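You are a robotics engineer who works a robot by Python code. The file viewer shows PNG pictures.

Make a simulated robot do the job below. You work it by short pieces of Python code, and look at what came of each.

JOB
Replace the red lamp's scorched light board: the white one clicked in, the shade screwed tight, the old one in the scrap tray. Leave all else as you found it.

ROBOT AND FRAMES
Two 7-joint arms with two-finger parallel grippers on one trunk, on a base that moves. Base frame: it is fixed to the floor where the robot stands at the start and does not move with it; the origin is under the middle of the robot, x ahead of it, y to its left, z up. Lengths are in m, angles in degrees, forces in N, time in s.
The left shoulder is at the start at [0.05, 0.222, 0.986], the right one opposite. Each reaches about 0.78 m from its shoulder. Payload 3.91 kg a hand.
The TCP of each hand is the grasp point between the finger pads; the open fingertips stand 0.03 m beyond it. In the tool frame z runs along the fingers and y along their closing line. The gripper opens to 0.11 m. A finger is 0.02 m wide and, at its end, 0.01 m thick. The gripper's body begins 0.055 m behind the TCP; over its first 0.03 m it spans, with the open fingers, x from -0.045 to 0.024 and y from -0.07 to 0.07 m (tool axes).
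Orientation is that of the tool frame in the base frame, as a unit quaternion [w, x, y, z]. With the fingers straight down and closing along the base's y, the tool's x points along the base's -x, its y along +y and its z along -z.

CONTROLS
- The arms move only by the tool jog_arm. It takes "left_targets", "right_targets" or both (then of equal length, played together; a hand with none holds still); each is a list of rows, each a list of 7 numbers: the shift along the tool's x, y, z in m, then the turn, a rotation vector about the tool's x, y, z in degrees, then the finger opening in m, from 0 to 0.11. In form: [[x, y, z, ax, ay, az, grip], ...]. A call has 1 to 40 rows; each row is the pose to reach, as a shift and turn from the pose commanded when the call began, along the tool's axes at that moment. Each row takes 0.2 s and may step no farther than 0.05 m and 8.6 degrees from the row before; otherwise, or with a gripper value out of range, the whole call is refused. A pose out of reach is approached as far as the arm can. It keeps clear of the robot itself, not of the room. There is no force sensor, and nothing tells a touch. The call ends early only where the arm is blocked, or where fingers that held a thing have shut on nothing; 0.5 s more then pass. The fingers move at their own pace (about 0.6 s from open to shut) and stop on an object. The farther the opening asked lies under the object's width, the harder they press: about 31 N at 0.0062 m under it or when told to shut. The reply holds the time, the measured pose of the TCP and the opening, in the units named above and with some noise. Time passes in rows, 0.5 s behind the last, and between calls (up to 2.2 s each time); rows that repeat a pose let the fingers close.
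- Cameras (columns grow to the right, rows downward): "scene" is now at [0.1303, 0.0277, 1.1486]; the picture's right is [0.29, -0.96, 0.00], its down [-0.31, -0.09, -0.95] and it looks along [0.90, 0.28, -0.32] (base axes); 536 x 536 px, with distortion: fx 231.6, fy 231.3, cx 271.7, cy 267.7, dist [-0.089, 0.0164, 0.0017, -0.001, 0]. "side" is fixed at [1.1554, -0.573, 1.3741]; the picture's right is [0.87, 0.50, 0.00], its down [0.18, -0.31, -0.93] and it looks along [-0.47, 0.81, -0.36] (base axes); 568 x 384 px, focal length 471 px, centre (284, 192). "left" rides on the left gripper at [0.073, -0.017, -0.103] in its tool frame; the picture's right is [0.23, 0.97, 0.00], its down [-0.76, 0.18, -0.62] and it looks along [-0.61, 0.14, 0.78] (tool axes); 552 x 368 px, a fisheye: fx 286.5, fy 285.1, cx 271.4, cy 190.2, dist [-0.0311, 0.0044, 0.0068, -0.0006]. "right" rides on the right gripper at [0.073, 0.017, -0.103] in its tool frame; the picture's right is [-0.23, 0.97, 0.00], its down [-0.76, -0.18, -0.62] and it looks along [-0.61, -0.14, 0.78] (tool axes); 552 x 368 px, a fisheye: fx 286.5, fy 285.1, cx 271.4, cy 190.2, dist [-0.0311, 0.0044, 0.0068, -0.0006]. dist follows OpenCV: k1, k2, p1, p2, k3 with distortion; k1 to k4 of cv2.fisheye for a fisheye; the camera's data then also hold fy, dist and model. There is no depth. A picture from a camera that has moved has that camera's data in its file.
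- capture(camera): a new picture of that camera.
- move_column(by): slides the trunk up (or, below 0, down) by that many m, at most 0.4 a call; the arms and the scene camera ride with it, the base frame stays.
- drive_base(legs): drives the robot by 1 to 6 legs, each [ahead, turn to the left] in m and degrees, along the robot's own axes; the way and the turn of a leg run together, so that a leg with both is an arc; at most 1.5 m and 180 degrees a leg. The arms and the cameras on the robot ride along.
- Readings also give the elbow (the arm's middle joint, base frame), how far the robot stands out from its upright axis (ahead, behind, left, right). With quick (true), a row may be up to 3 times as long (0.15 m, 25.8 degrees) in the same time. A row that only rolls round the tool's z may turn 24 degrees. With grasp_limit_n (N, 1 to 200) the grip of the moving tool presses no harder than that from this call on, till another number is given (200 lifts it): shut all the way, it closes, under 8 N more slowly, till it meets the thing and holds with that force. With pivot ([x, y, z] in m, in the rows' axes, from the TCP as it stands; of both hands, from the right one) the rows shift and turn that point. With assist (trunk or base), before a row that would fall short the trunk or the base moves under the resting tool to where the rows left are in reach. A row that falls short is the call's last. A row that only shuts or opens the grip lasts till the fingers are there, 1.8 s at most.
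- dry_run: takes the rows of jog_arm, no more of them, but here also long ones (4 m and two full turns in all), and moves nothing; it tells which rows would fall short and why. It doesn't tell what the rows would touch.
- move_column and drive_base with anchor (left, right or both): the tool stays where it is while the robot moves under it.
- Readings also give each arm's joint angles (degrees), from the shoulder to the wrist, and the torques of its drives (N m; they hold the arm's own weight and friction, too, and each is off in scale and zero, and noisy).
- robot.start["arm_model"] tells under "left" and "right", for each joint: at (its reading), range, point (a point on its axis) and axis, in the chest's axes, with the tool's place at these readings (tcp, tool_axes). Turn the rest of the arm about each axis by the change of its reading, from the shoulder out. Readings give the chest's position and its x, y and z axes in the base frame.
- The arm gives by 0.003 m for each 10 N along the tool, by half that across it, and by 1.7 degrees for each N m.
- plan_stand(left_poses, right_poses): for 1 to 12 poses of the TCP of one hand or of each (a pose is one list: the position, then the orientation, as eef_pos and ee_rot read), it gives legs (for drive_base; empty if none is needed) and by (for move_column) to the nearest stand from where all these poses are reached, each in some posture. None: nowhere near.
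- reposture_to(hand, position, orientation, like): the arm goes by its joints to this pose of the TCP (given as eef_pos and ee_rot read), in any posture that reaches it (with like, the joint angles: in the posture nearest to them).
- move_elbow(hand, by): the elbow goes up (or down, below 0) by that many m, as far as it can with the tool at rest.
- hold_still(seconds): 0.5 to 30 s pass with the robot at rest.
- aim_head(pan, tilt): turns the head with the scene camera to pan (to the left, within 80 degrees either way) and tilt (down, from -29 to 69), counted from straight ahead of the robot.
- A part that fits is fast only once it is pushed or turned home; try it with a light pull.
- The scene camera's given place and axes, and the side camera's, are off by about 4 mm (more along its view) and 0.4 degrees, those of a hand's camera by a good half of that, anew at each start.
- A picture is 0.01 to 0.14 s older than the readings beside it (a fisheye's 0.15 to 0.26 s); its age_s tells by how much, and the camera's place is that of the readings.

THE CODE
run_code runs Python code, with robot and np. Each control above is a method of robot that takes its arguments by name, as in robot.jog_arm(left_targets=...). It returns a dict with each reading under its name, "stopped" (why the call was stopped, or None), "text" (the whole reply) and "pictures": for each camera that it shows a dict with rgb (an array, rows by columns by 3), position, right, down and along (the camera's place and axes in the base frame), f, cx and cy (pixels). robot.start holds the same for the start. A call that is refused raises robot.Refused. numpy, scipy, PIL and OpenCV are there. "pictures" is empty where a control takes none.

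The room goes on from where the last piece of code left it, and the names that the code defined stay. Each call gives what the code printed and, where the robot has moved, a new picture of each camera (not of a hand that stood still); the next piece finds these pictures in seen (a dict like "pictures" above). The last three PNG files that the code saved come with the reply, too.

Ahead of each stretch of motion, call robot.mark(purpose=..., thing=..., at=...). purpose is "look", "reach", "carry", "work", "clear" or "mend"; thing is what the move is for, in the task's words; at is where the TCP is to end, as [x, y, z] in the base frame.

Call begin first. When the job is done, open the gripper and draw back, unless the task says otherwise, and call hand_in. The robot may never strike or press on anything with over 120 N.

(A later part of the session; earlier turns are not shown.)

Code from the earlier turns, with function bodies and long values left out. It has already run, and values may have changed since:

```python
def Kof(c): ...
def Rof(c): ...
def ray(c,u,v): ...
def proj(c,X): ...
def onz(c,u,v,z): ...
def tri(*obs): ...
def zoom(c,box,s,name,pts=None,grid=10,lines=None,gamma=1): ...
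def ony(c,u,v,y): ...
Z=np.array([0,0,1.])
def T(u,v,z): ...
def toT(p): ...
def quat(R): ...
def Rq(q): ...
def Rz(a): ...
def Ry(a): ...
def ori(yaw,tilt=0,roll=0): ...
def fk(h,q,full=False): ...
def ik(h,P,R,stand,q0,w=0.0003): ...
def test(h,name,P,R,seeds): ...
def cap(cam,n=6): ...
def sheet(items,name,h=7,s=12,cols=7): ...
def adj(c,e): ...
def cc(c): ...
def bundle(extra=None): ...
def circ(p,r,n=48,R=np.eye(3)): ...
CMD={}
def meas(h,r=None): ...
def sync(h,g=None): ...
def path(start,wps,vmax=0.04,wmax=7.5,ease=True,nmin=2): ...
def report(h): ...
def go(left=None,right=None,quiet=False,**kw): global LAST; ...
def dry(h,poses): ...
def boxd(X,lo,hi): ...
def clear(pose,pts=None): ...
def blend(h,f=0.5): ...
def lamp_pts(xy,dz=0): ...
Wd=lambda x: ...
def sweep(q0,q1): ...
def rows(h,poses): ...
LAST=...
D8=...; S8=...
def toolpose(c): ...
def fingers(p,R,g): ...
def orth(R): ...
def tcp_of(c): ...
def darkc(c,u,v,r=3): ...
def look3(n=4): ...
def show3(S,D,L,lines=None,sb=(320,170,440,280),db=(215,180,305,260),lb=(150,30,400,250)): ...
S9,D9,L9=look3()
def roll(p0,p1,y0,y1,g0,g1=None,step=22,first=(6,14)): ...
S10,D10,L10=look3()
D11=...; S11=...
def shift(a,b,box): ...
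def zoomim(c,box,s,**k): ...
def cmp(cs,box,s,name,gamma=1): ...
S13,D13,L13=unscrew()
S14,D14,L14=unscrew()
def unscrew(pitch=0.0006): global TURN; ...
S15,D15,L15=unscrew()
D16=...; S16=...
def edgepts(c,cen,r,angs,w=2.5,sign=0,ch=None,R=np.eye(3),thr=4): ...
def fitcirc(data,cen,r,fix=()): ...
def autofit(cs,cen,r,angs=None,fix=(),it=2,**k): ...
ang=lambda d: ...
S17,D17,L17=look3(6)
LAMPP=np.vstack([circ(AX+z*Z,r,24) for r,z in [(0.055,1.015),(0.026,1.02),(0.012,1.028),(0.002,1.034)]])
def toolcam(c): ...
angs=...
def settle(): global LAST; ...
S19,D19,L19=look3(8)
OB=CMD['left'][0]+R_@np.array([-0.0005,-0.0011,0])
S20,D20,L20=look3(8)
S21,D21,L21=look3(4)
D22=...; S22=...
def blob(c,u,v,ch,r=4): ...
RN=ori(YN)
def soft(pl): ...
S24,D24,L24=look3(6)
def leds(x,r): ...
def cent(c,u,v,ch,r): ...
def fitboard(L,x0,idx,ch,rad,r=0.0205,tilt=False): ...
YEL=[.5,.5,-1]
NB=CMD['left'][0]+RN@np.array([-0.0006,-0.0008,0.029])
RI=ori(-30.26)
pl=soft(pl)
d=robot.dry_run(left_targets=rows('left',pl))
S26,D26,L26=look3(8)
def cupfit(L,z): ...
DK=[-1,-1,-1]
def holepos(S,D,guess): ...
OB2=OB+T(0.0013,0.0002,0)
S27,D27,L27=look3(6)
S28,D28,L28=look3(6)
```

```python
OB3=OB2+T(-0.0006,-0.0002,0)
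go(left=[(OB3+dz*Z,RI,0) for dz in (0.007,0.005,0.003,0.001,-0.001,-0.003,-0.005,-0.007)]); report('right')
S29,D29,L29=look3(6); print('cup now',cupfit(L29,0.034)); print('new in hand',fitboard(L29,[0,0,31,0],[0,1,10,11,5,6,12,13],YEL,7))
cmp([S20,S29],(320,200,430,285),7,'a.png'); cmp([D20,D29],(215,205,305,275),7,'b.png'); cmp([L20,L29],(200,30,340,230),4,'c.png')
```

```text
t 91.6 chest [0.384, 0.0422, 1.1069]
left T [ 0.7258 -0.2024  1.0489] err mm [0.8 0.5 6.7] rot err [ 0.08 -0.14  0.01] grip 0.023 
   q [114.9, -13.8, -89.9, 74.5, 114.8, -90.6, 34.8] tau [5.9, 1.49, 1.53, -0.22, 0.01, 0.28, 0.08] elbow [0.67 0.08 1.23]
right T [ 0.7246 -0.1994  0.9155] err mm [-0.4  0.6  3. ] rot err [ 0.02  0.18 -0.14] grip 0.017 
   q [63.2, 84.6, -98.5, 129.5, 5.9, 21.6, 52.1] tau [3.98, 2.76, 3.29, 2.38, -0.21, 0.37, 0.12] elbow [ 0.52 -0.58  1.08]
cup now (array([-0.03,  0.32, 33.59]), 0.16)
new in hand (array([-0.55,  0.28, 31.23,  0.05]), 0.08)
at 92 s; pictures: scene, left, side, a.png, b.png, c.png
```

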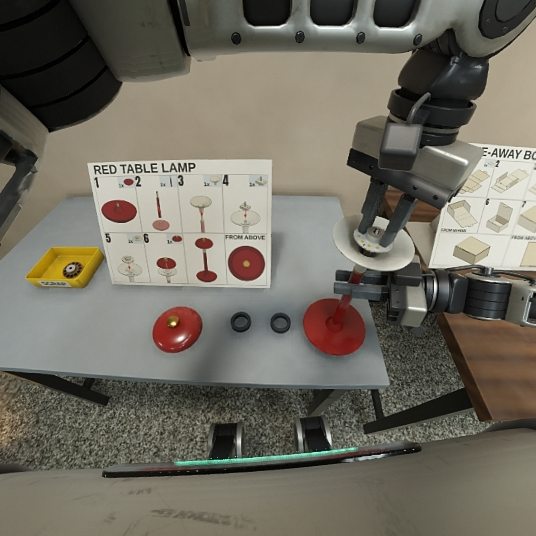

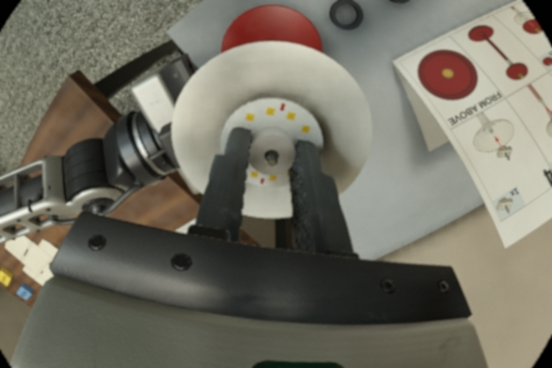

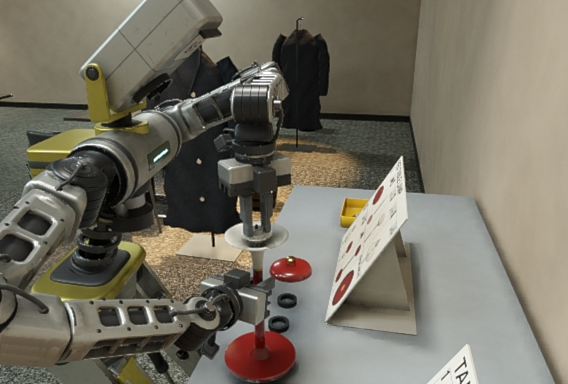

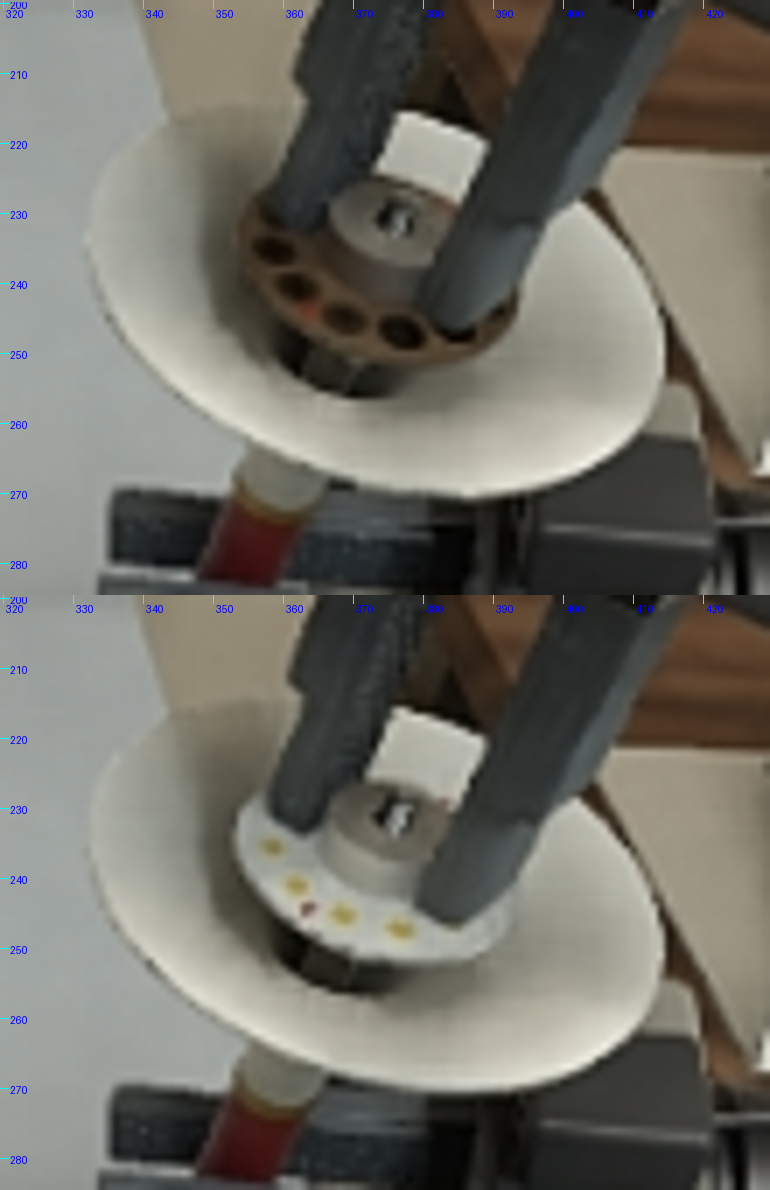

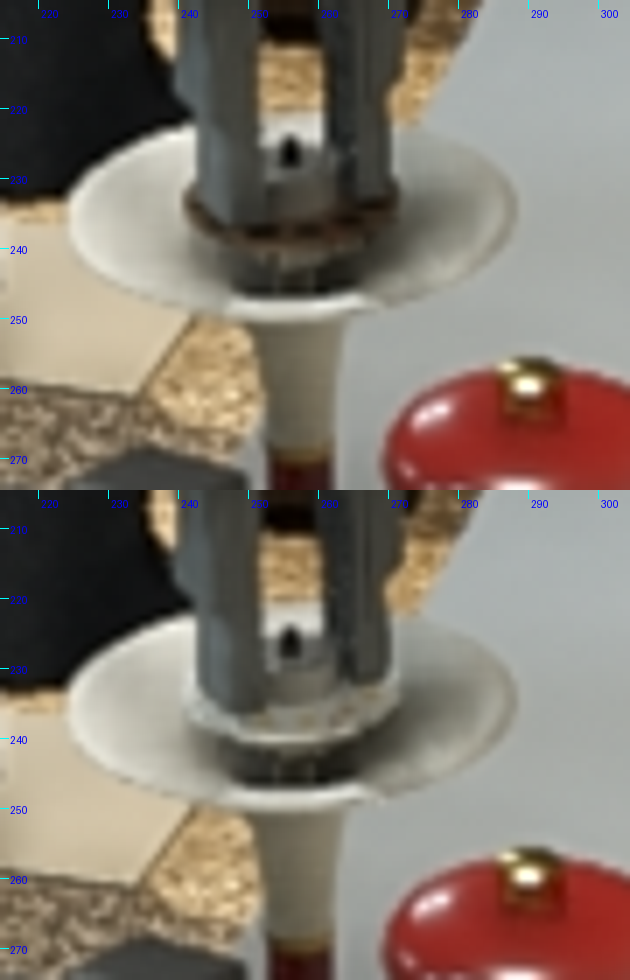

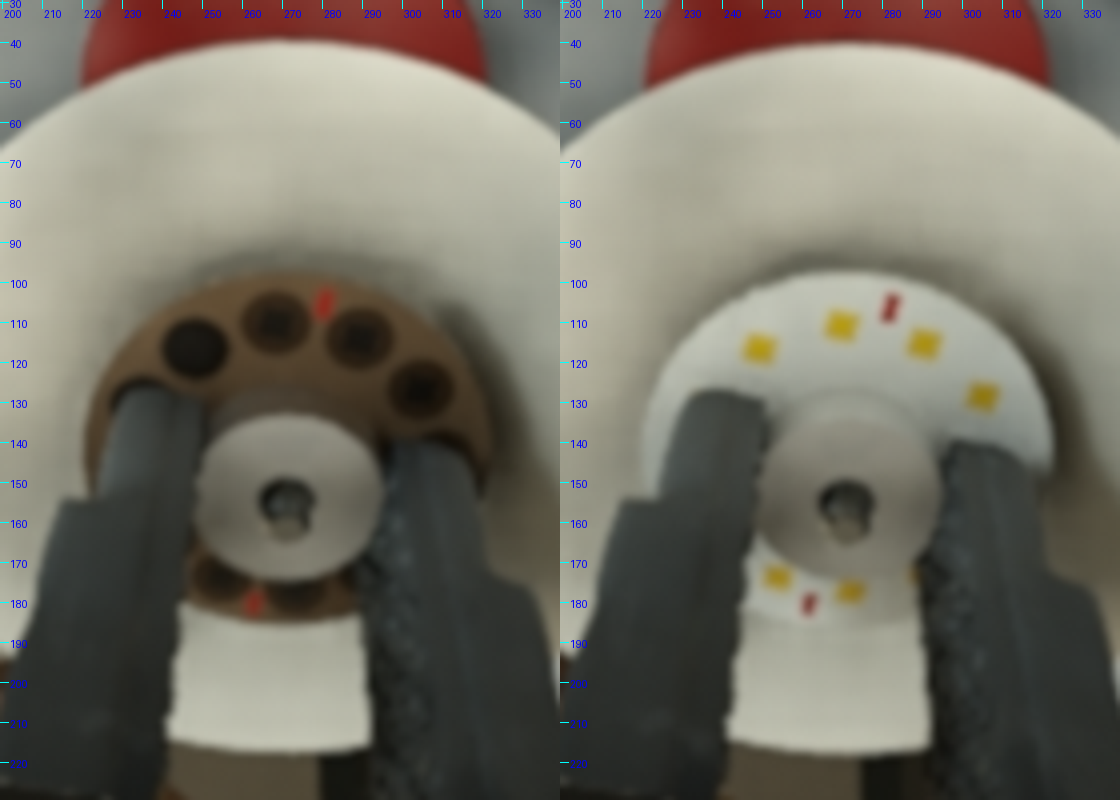

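```python
go(left=[(OB3+dz*Z,RI,0) for dz in (-0.010,-0.013)])
S30,D30,L30=look3(6); print('cup pressed',cupfit(L30,0.034),fitboard(L30,[0,0,31,0],[0,1,10,11,5,6,12,13],YEL,7))
if not LAST['stopped']:
    go(left=[(OB3+dz*Z,RI,0) for dz in (-0.007,-0.001,0.0015,0.0022)]); report('right')
    S31,D31,L31=look3(6); print('cup pulled',cupfit(L31,0.034),fitboard(L31,[0,0,31,0],[0,1,10,11,5,6,12,13],YEL,7))
    print('board shift side',shift(D30,D31,(242,222,272,240)),'cup',shift(D30,D31,(221,226,238,246)))
    cmp([S30,S31],(320,200,430,285),7,'a.png'); cmp([D30,D31],(215,205,305,275),7,'b.png'); cmp([L30,L31],(200,30,340,230),4,'c.png')
```

```text
t 92.2 chest [0.3835, 0.0422, 1.107]
left T [ 0.7255 -0.2023  1.0487] err mm [ 0.5  0.6 12.5] rot err [-0.15 -0.55  0.12] grip 0.023 
   q [114.8, -13.7, -89.8, 74.7, 114.6, -90.4, 35.0] tau [1.95, -0.68, -1.29, 1.79, 0.15, 0.32, 0.13] elbow [0.67 0.08 1.23]
cup pressed (array([-0.06,  0.29, 33.66]), 0.09) (array([-0.55,  0.28, 31.22,  0.06]), 0.07)
t 93.3 chest [0.3845, 0.0425, 1.1051]
left T [ 0.7253 -0.2031  1.0496] err mm [ 0.4 -0.2 -1.8] rot err [-0.06 -0.22  0.01] grip 0.023 
   q [114.8, -14.0, -89.6, 74.3, 114.6, -91.1, 34.8] tau [13.39, 3.33, 5.52, -3.96, 0.3, 0.05, -0.1] elbow [0.67 0.08 1.22]
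right T [ 0.7248 -0.1998  0.9157] err mm [-0.2  0.2  3.2] rot err [0.06 0.11 0.04] grip 0.017 
   q [63.3, 84.7, -98.5, 129.7, 5.9, 21.6, 52.2] tau [3.53, 3.28, 3.42, 2.29, -0.01, 0.17, 0.01] elbow [ 0.52 -0.58  1.08]
cup pulled (array([-0.03,  0.25, 33.63]), 0.19) (array([-0.64,  0.3 , 31.3 ,  0.15]), 0.08)
board shift side [0.19 0.04] cup [0.19 0.01]
at 93 s; pictures: scene, side, a.png, b.png, c.png
```

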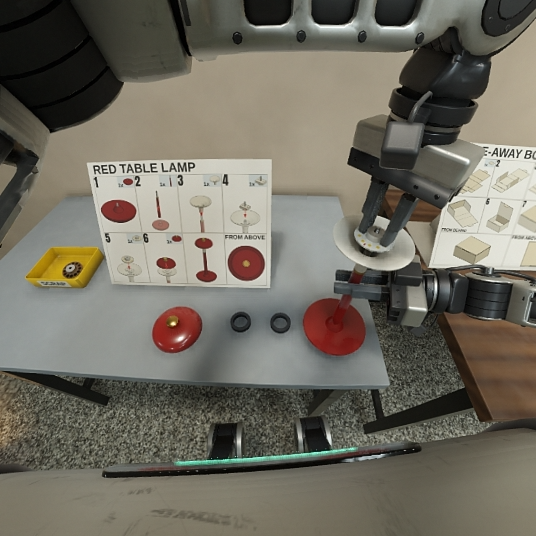

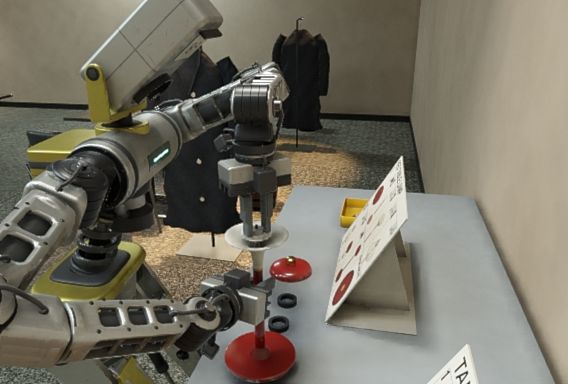

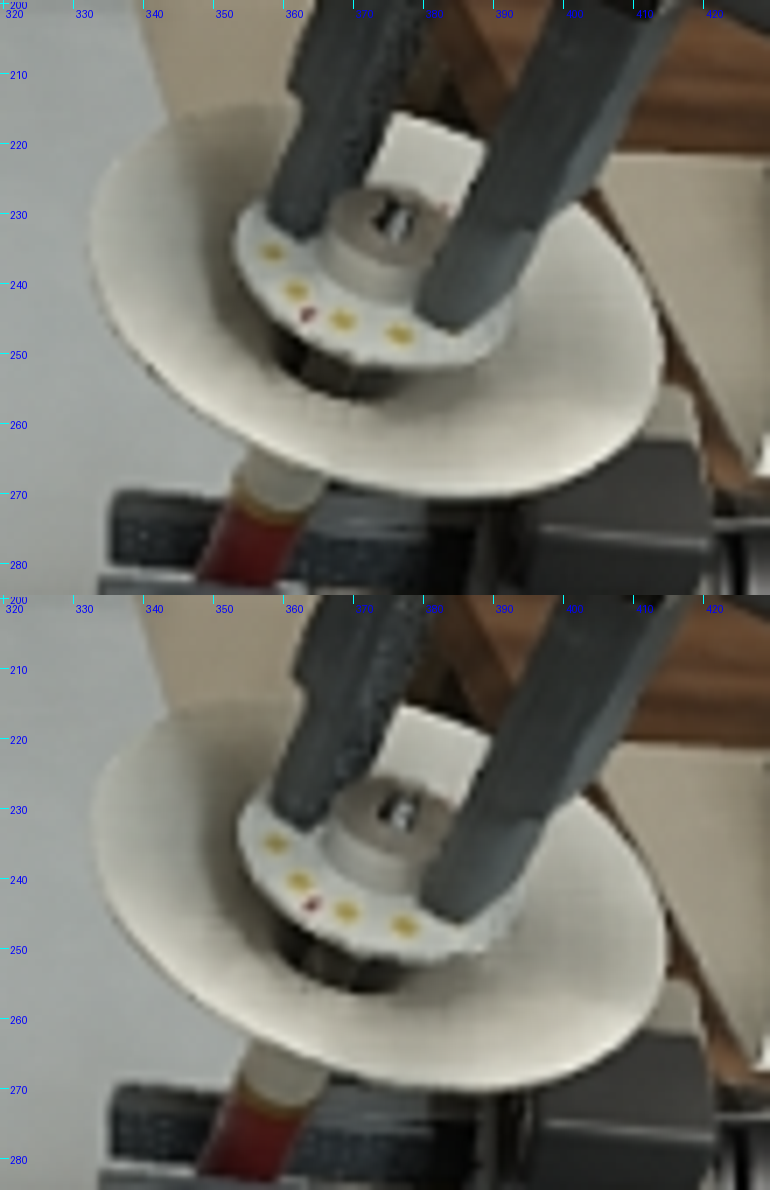

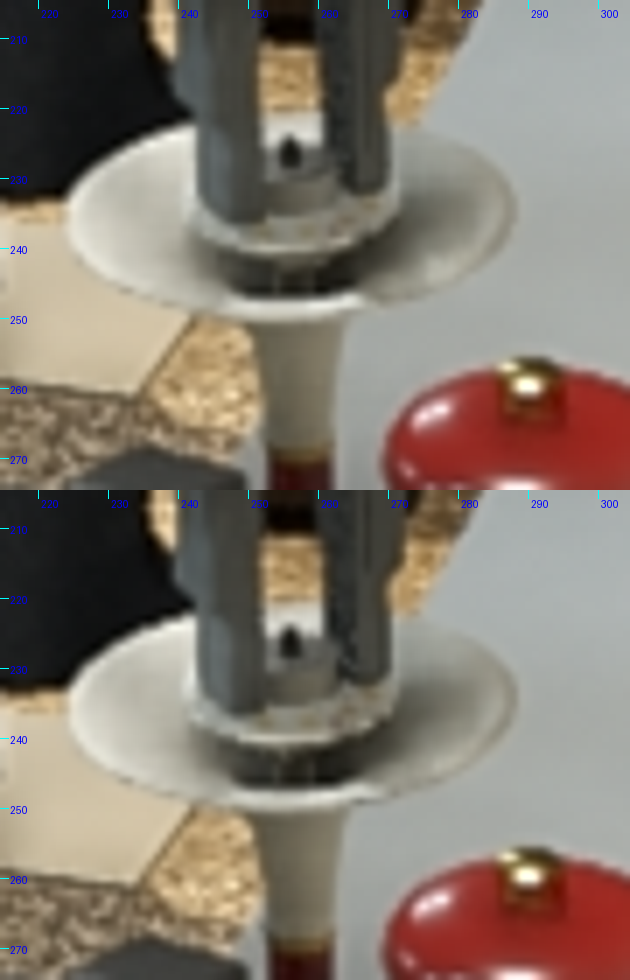

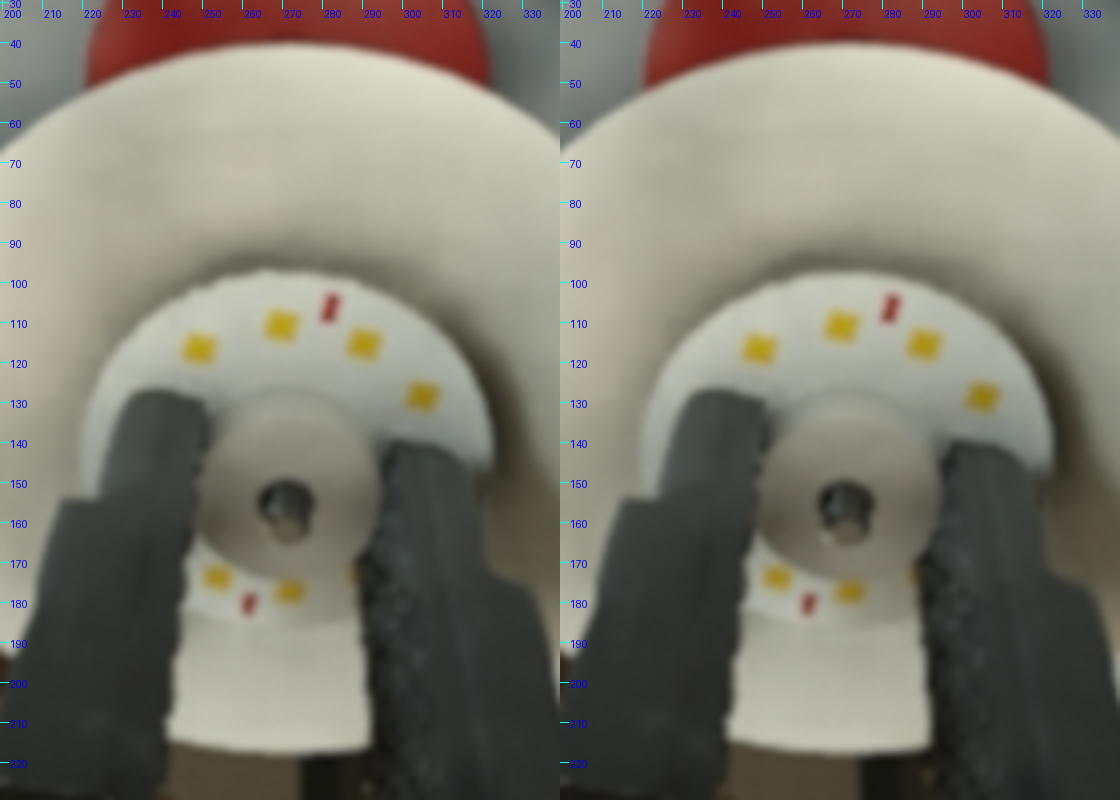

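```python
robot.mark(purpose='clear',thing='white light board',at=[float(x) for x in OB3+0.035*Z])
go(left=[(OB3,RI,0.0),(OB3,RI,0.04)],quiet=True)
SG=T(0.7148,0.150,0.7960)
robot.mark(purpose='reach',thing='shade',at=[float(x) for x in SG])
pl=path(CMD['left'],[(OB3+0.03*Z,RI,0.04),(T(0.724,-0.16,1.093),ori(-26),0.04),(T(0.722,-0.07,1.075),ori(-10),0.04),(T(0.716,0.12,0.90),ori(35),0.04),(SG+0.045*Z,ori(40),0.04),(SG+0.026*Z,ori(40),0.04)],vmax=0.042)
pl=soft(pl); print([round(float(clear(x,LAMPP)),3) for x in pl])
go(left=pl)
S32,D32,L32=look3(8)
RED=[1,-1,0]
def shadefit(L,z):
    c,r,e=autofit([toolcam(L)],np.array([0,0,z]),0.0553,angs=[angs+[176,180,184]],fix=(3,),w=5,ch=RED,sign=-1,it=3); return (c*1000).round(2),round(e,2)
print('shade',shadefit(L32,0.076),'ref',shadefit(L17,0.051))
cmp([S16,S32],(335,205,415,275),9,'a.png'); cmp([D16,D32],(225,210,290,260),11,'b.png'); zoom(L32,(160,20,380,220),4,'c.png',lines=[proj(cc(toolcam(L32)),circ([0,0,0.045],0.0122))])
```

```text
[0.001, 0.023, 0.035, 0.042, 0.045, 0.068, 0.098, 0.109, 0.126, 0.149, 0.17, 0.191, 0.215, 0.228, 0.231, 0.232, 0.232]
t 97.7 chest [0.3846, 0.0432, 1.1065]
left T [0.715  0.15   0.8219] err mm [ 0.2 -0.  -0.1] rot err [0.07 0.15 0.12] grip 0.0397 
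   q [99.2, 50.0, -121.0, 121.4, 82.4, -66.5, 87.8] tau [10.44, -0.16, 4.15, 0.57, 0.0, -0.06, 0.02] elbow [0.59 0.38 1.13]
shade (array([ 0.14, -0.34, 76.68]), 0.41) ref (array([ 0.02, -0.06, 51.14]), 0.43)
at 98 s; pictures: scene, left, side, a.png, b.png, c.png
```

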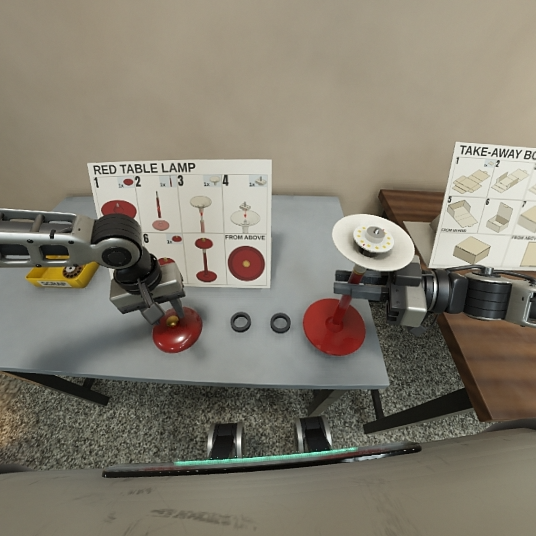

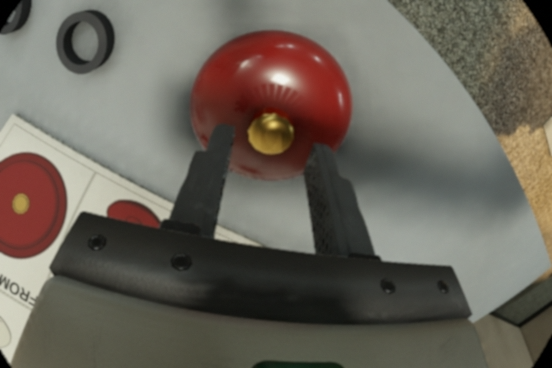

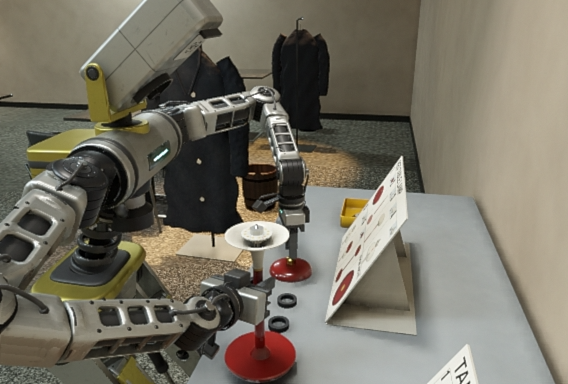

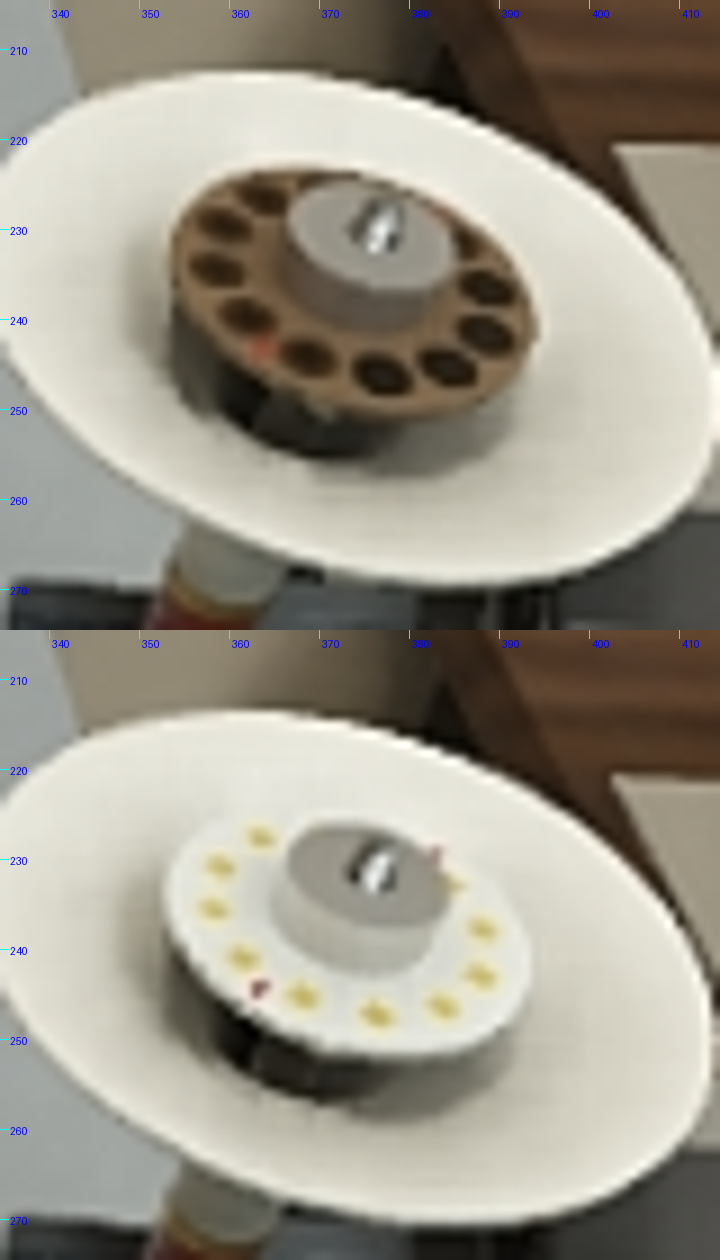

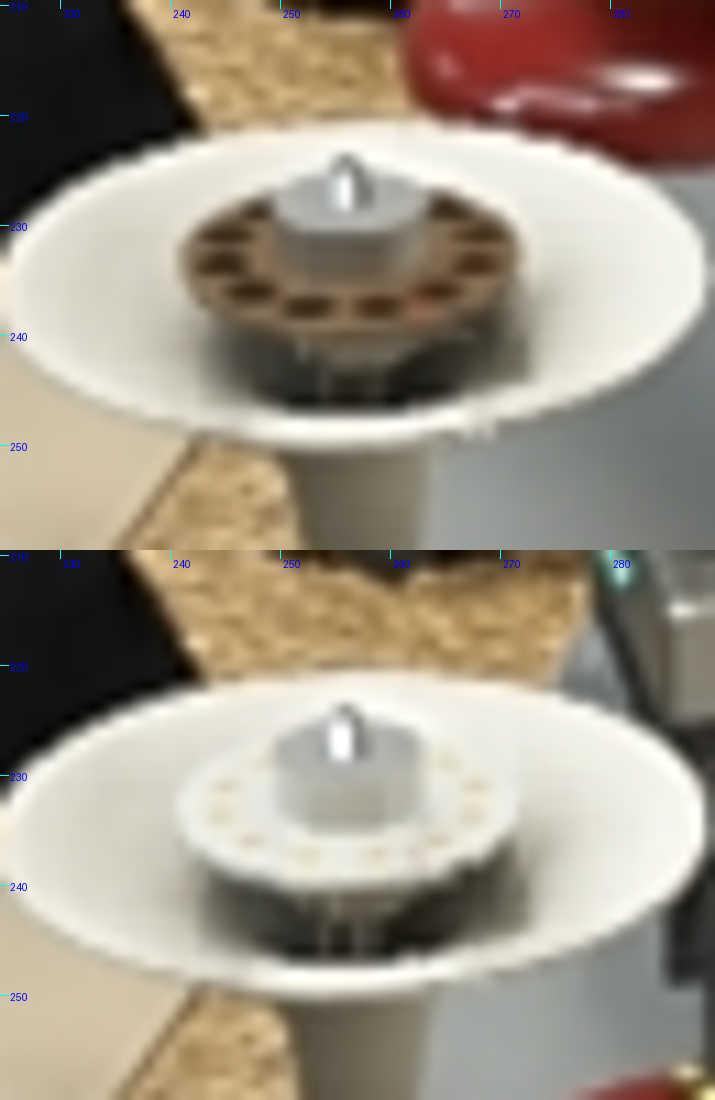

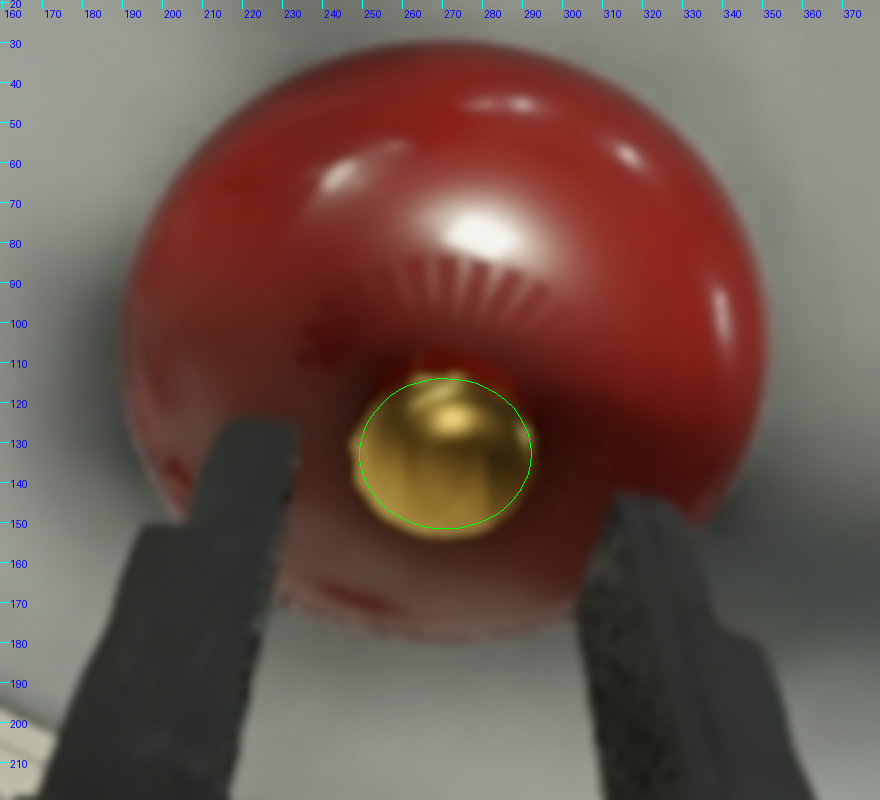

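```python
R40=ori(40); SG=CMD['left'][0]+R40@np.array([0.0001,-0.0003,0.0257])
go(left=path(CMD['left'],[(SG,R40,0.032)],vmax=0.013)+[(SG,R40,0.0)])
L33=cap('left',4); f=shadefit(L33,0.051); print('shade in hand',f)
KS=T(0.7247,-0.2015,1.0734)
if 0.022<LAST['left_gripper_width']<0.026 and np.hypot(*f[0][:2])<1.2:
    robot.mark(purpose='carry',thing='shade',at=[float(x) for x in KS])
    pl=path(CMD['left'],[(SG+0.04*Z,ori(42),0),(T(0.718,0.07,1.0),ori(66),0),(T(0.722,-0.06,1.112),ori(85),0),(T(0.7245,-0.17,1.124),ori(96),0),(KS+0.036*Z,ori(98),0),(KS+0.010*Z,ori(98),0)],vmax=0.035)
    pl=soft(pl); print([toT(x[0]).round(3).tolist() for x in pl[-10:]])
    go(left=pl)
    S34,D34,L34=look3(8); print('shade in hand',shadefit(L34,0.05),'ref',shadefit(L15,0.05))
    cmp([S15,S34],(320,190,430,285),7,'a.png'); cmp([D15,D34],(215,195,305,265),8,'b.png'); cmp([L15,L34],(160,0,380,210),3,'c.png')
```

```text
t 99.4 chest [0.3846, 0.0431, 1.1065]
left T [0.7151 0.1503 0.796 ] err mm [ 0.3  0.6 -0.3] rot err [0.11 0.04 0.12] grip 0.0241 
   q [95.5, 48.8, -122.1, 119.4, 78.9, -64.0, 88.5] tau [10.96, 0.45, 4.16, 0.62, 0.07, -0.11, -0.01] elbow [0.6  0.38 1.12]
shade in hand (array([ 0.35,  0.13, 52.65]), 0.43)
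[[0.721, -0.032, 1.101], [0.722, -0.063, 1.113], [0.723, -0.095, 1.118], [0.724, -0.128, 1.122], [0.724, -0.161, 1.124], [0.725, -0.193, 1.118], [0.725, -0.201, 1.097], [0.725, -0.201, 1.087], [0.725, -0.201, 1.084], [0.725, -0.201, 1.083]]
t 103.8 chest [0.3853, 0.0428, 1.1052]
left T [ 0.726  -0.2005  1.0837] err mm [1.3 1.  0.3] rot err [-0.24 -0.1   0.3 ] grip 0.0241 
   q [128.1, -14.8, -98.7, 70.3, 131.1, -86.7, 155.3] tau [10.6, 5.34, 3.69, -4.93, 0.0, -0.01, -0.02] elbow [0.64 0.08 1.28]
shade in hand (array([ 0.56, -0.09, 49.24]), 0.95) ref (array([ 0.31, -0.1 , 47.55]), 0.79)
at 104 s; pictures: scene, left, side, a.png, b.png, c.png
```

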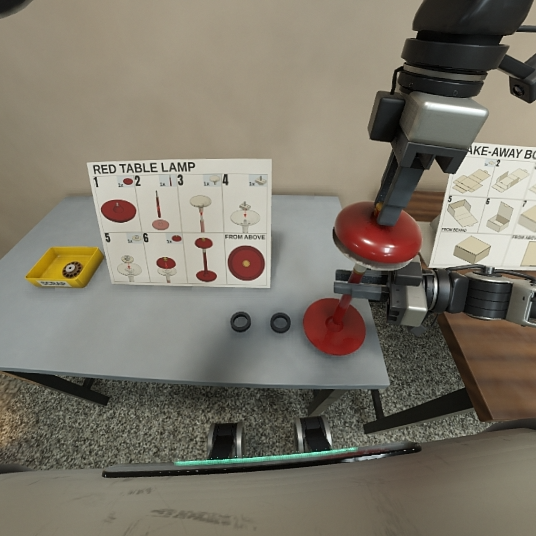

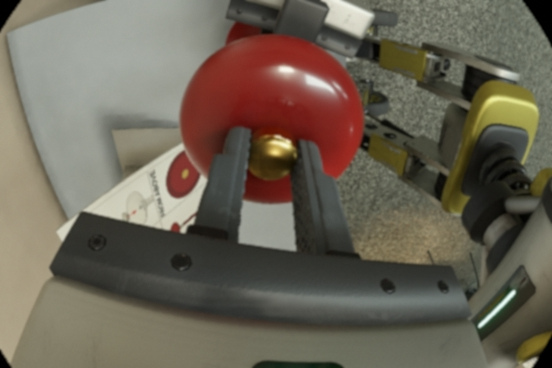

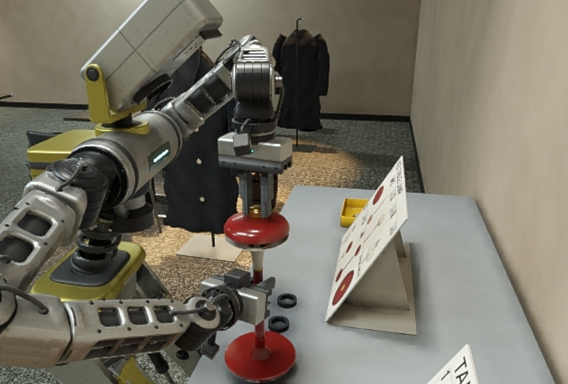

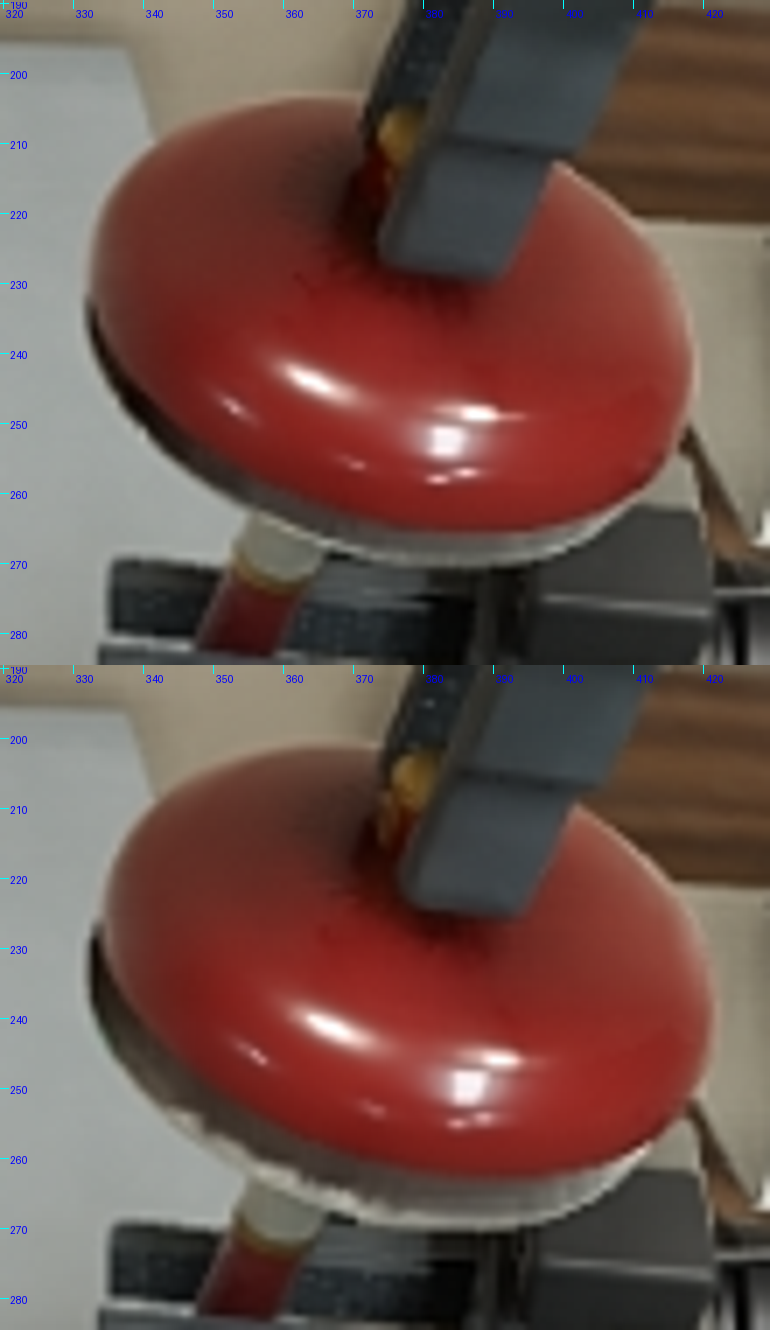

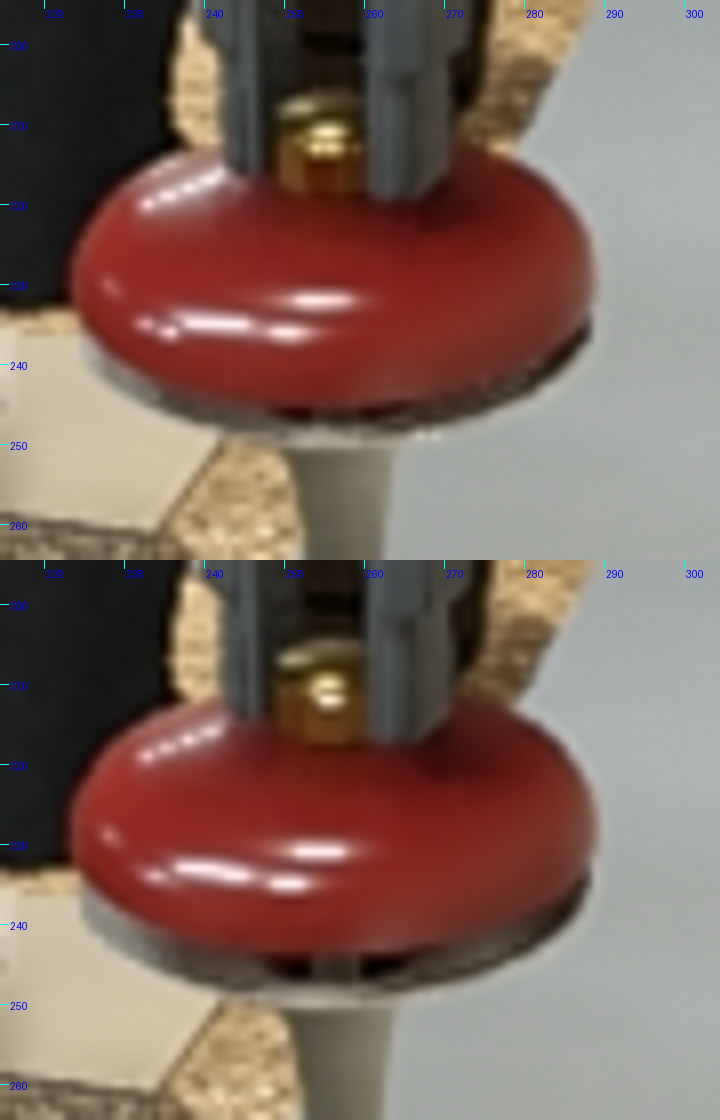

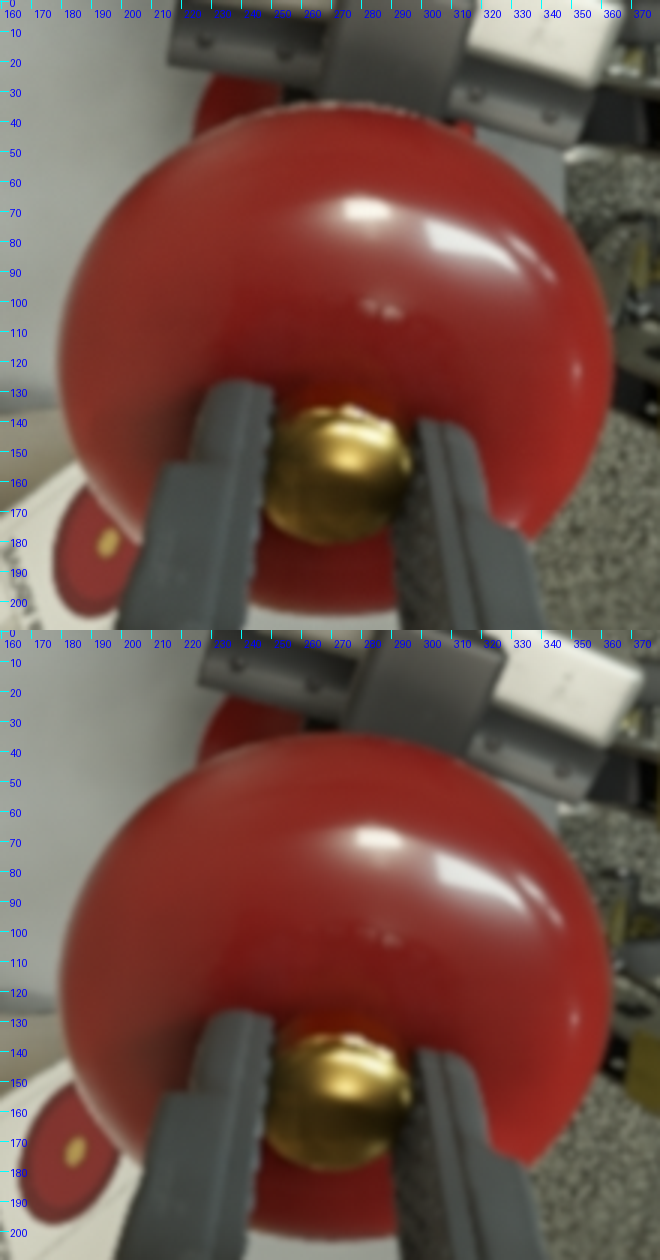

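```python
def redness(c):
    d=dict(c); x=c['rgb'].astype(float); r=np.clip((x[...,0]-x[...,1]),0,255); d['rgb']=np.dstack([r,r,r]); return d
aS=list(range(169-75,169+76,5)); aD=list(range(-56-75,-56+76,5))
def rimfit(S,D,dz):
    c,r,e=autofit([redness(S),redness(D)],T(0.725,-0.2024,1.0165+dz),0.0555,angs=[aS,aD],fix=(3,),sign=-1,w=2,it=3); return (toT(c)*1000).round(2),round(e,2)
def cupw(S,D):
    c,r,e=autofit([S,D],T(0.725,-0.2024,1.0155),0.0555,fix=(3,),sign=-1); return (toT(c)*1000).round(2),round(e,2)
print('cup',cupw(S16,D16),cupw(S22,D22),cupw(S24,D24),cupw(S32,D32))
for n,S,D,dz in (('seated free',S8,D8,0),('gripped',S9,D9,0),('60',S10,D10,0),('308',S11,D11,0),('621',S13,D13,0.001),('934',S14,D14,0.001),('freed',S15,D15,0.006),('now',S34,D34,0.009)): print(n,rimfit(S,D,dz))
```

```text
cup (array([ 725.08, -202.37, 1015.47]), 0.19) (array([ 724.65, -202.38, 1015.49]), 0.1) (array([ 724.92, -202.36, 1015.33]), 0.18) (array([ 724.76, -202.25, 1015.39]), 0.11)
seated free (array([ 724.2 , -202.01, 1016.57]), 0.21)
gripped (array([ 725.05, -200.71, 1016.89]), 0.21)
60 (array([ 724.88, -201.52, 1016.77]), 0.21)
308 (array([ 724.94, -201.91, 1017.03]), 0.19)
621 (array([ 725.14, -201.37, 1017.85]), 0.2)
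934 (array([ 725.11, -201.45, 1018.53]), 0.2)
freed (array([ 725.41, -202.49, 1022.79]), 0.11)
now (array([ 726.05, -203.98, 1026.27]), 0.15)
at 104 s; pictures: none, as the robot has not moved
```

```python
KS=T(0.7235,-0.2002,1.0737)
go(left=[(KS+0.0075*Z,ori(98),0),(KS+0.0055*Z,ori(98),0)])
S35,D35,L35=look3(6); print('now',rimfit(S35,D35,0.0055))
```

```text
t 104.5 chest [0.3853, 0.0429, 1.1053]
left T [ 0.7227 -0.201   1.0786] err mm [-0.8 -0.8 -0.6] rot err [-0.25  0.06  0.3 ] grip 0.0241 
   q [127.8, -14.4, -98.9, 71.7, 130.9, -85.9, 155.9] tau [10.64, 4.53, 3.48, -4.86, 0.03, -0.04, -0.02] elbow [0.64 0.07 1.28]
now (array([ 724.07, -202.55, 1021.56]), 0.11)
at 105 s; pictures: scene, left, side
```

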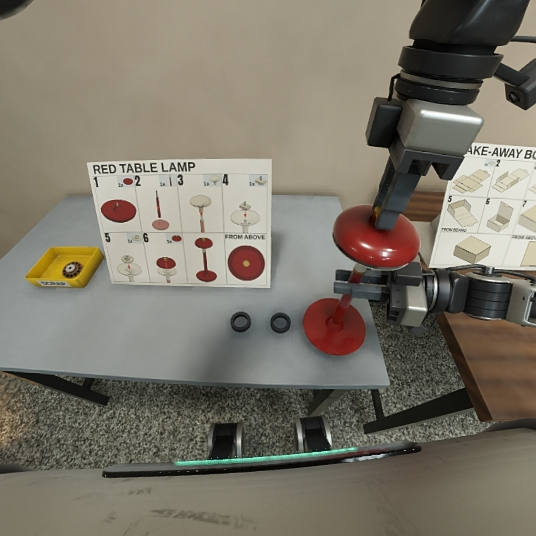

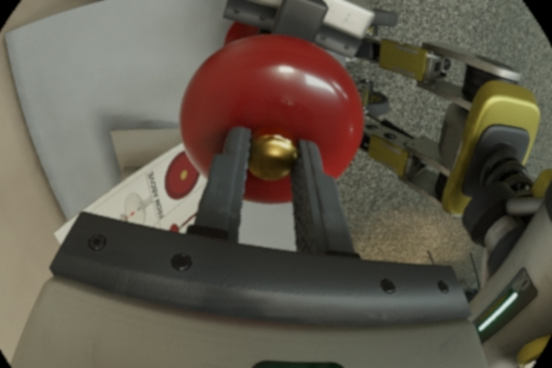

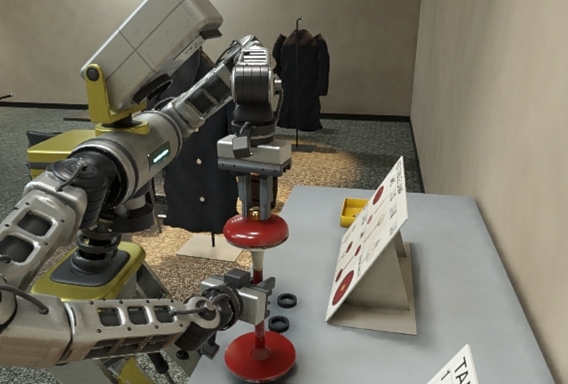

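```python
KS=T(0.7238,-0.2001,1.0737)
robot.mark(purpose='work',thing='shade',at=[float(x) for x in KS])
go(left=[(KS+dz*Z,ori(98),0) for dz in (0.0035,0.002,0.0005)]); report('right')
S36,D36,L36=look3(6); print('now',rimfit(S36,D36,0.0025),shadefit(L36,0.05))
cmp([S14,S36],(320,190,430,285),6,'a.png'); cmp([D14,D36],(215,195,305,265),7,'b.png')
```

```text
t 105.3 chest [0.3851, 0.0428, 1.1053]
left T [ 0.7243 -0.2008  1.0756] err mm [ 0.5 -0.7  1.4] rot err [-0.01  0.16  0.3 ] grip 0.0241 
   q [127.6, -14.1, -99.0, 72.3, 130.5, -85.3, 156.1] tau [8.95, 3.63, 2.74, -3.83, -0.01, -0.22, -0.1] elbow [0.64 0.08 1.27]
right T [ 0.7246 -0.199   0.9155] err mm [-0.4  1.   3. ] rot err [ 0.13  0.29 -0.12] grip 0.017 
   q [63.6, 84.7, -98.5, 129.8, 5.3, 21.3, 52.9] tau [3.34, 3.1, 3.18, 1.43, -0.03, 0.19, 0.0] elbow [ 0.52 -0.59  1.08]
now (array([ 724.08, -201.6 , 1018.62]), 0.1) (array([ 0.49, -0.01, 49.92]), 0.65)
at 105 s; pictures: scene, left, side, a.png, b.png
```

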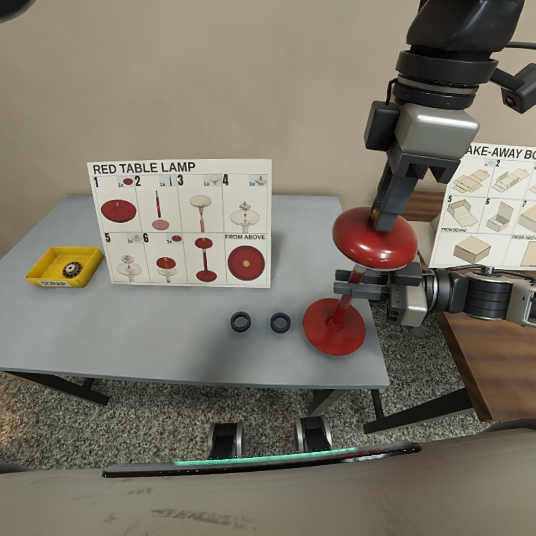

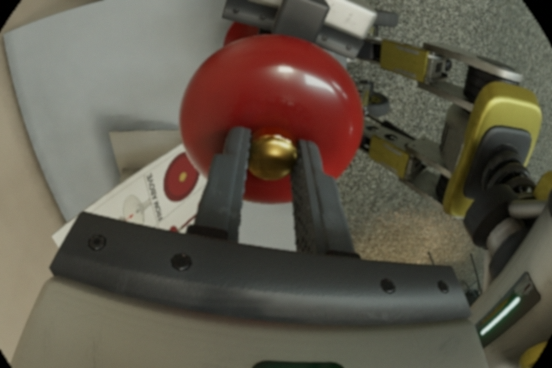

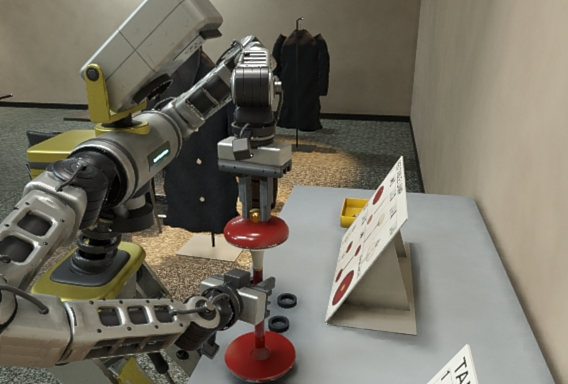

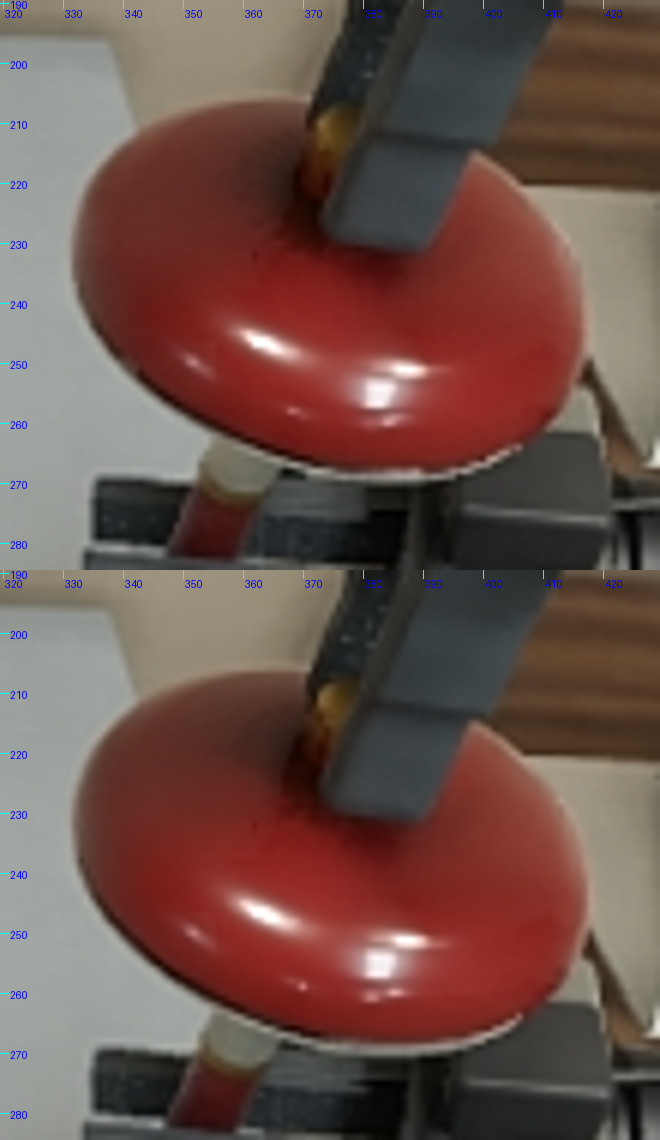

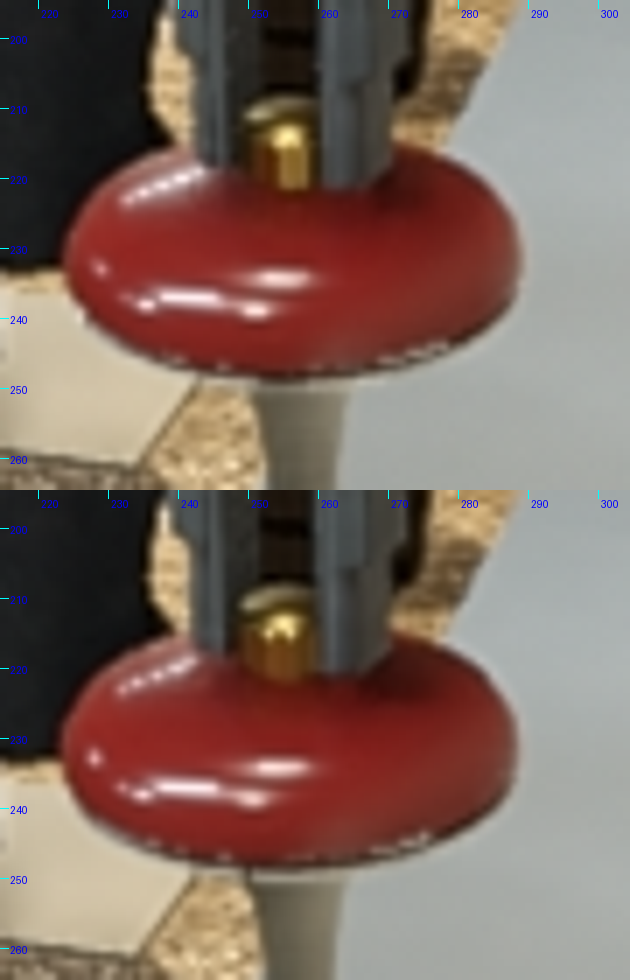

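```python
KC=T(0.7240,-0.2008,1.0737)
go(left=roll(CMD['left'][0],KC-0.0007*Z,98,-222,0.0,step=20,first=(6,12))); report('right')
S37,D37,L37=look3(6); print('now',rimfit(S37,D37,0.0015),shadefit(L37,0.05))
cmp([S36,S37],(320,190,430,285),6,'a.png'); cmp([D36,D37],(215,195,305,265),7,'b.png')
IN=320
```

```text
t 109.5 chest [0.385, 0.0429, 1.1051]
left T [ 0.7248 -0.2001  1.0753] err mm [0.8 0.7 2.3] rot err [-0.17  0.19 -0.06] grip 0.0241 
   q [109.6, -14.6, -78.8, 72.3, 106.6, -101.0, -155.0] tau [9.88, 3.11, 3.59, -1.63, -0.27, -0.09, -0.09] elbow [0.68 0.08 1.21]
right T [ 0.7247 -0.199   0.9155] err mm [-0.3  1.   3. ] rot err [0.06 0.34 0.04] grip 0.017 
   q [63.6, 84.7, -98.5, 129.8, 5.3, 21.4, 53.0] tau [3.02, 3.15, 3.25, 1.98, -0.05, 0.2, 0.0] elbow [ 0.52 -0.59  1.08]
now (array([ 724.48, -201.73, 1017.84]), 0.11) (array([ 0.14, -0.12, 48.18]), 0.65)
at 109 s; pictures: scene, left, side, a.png, b.png
```

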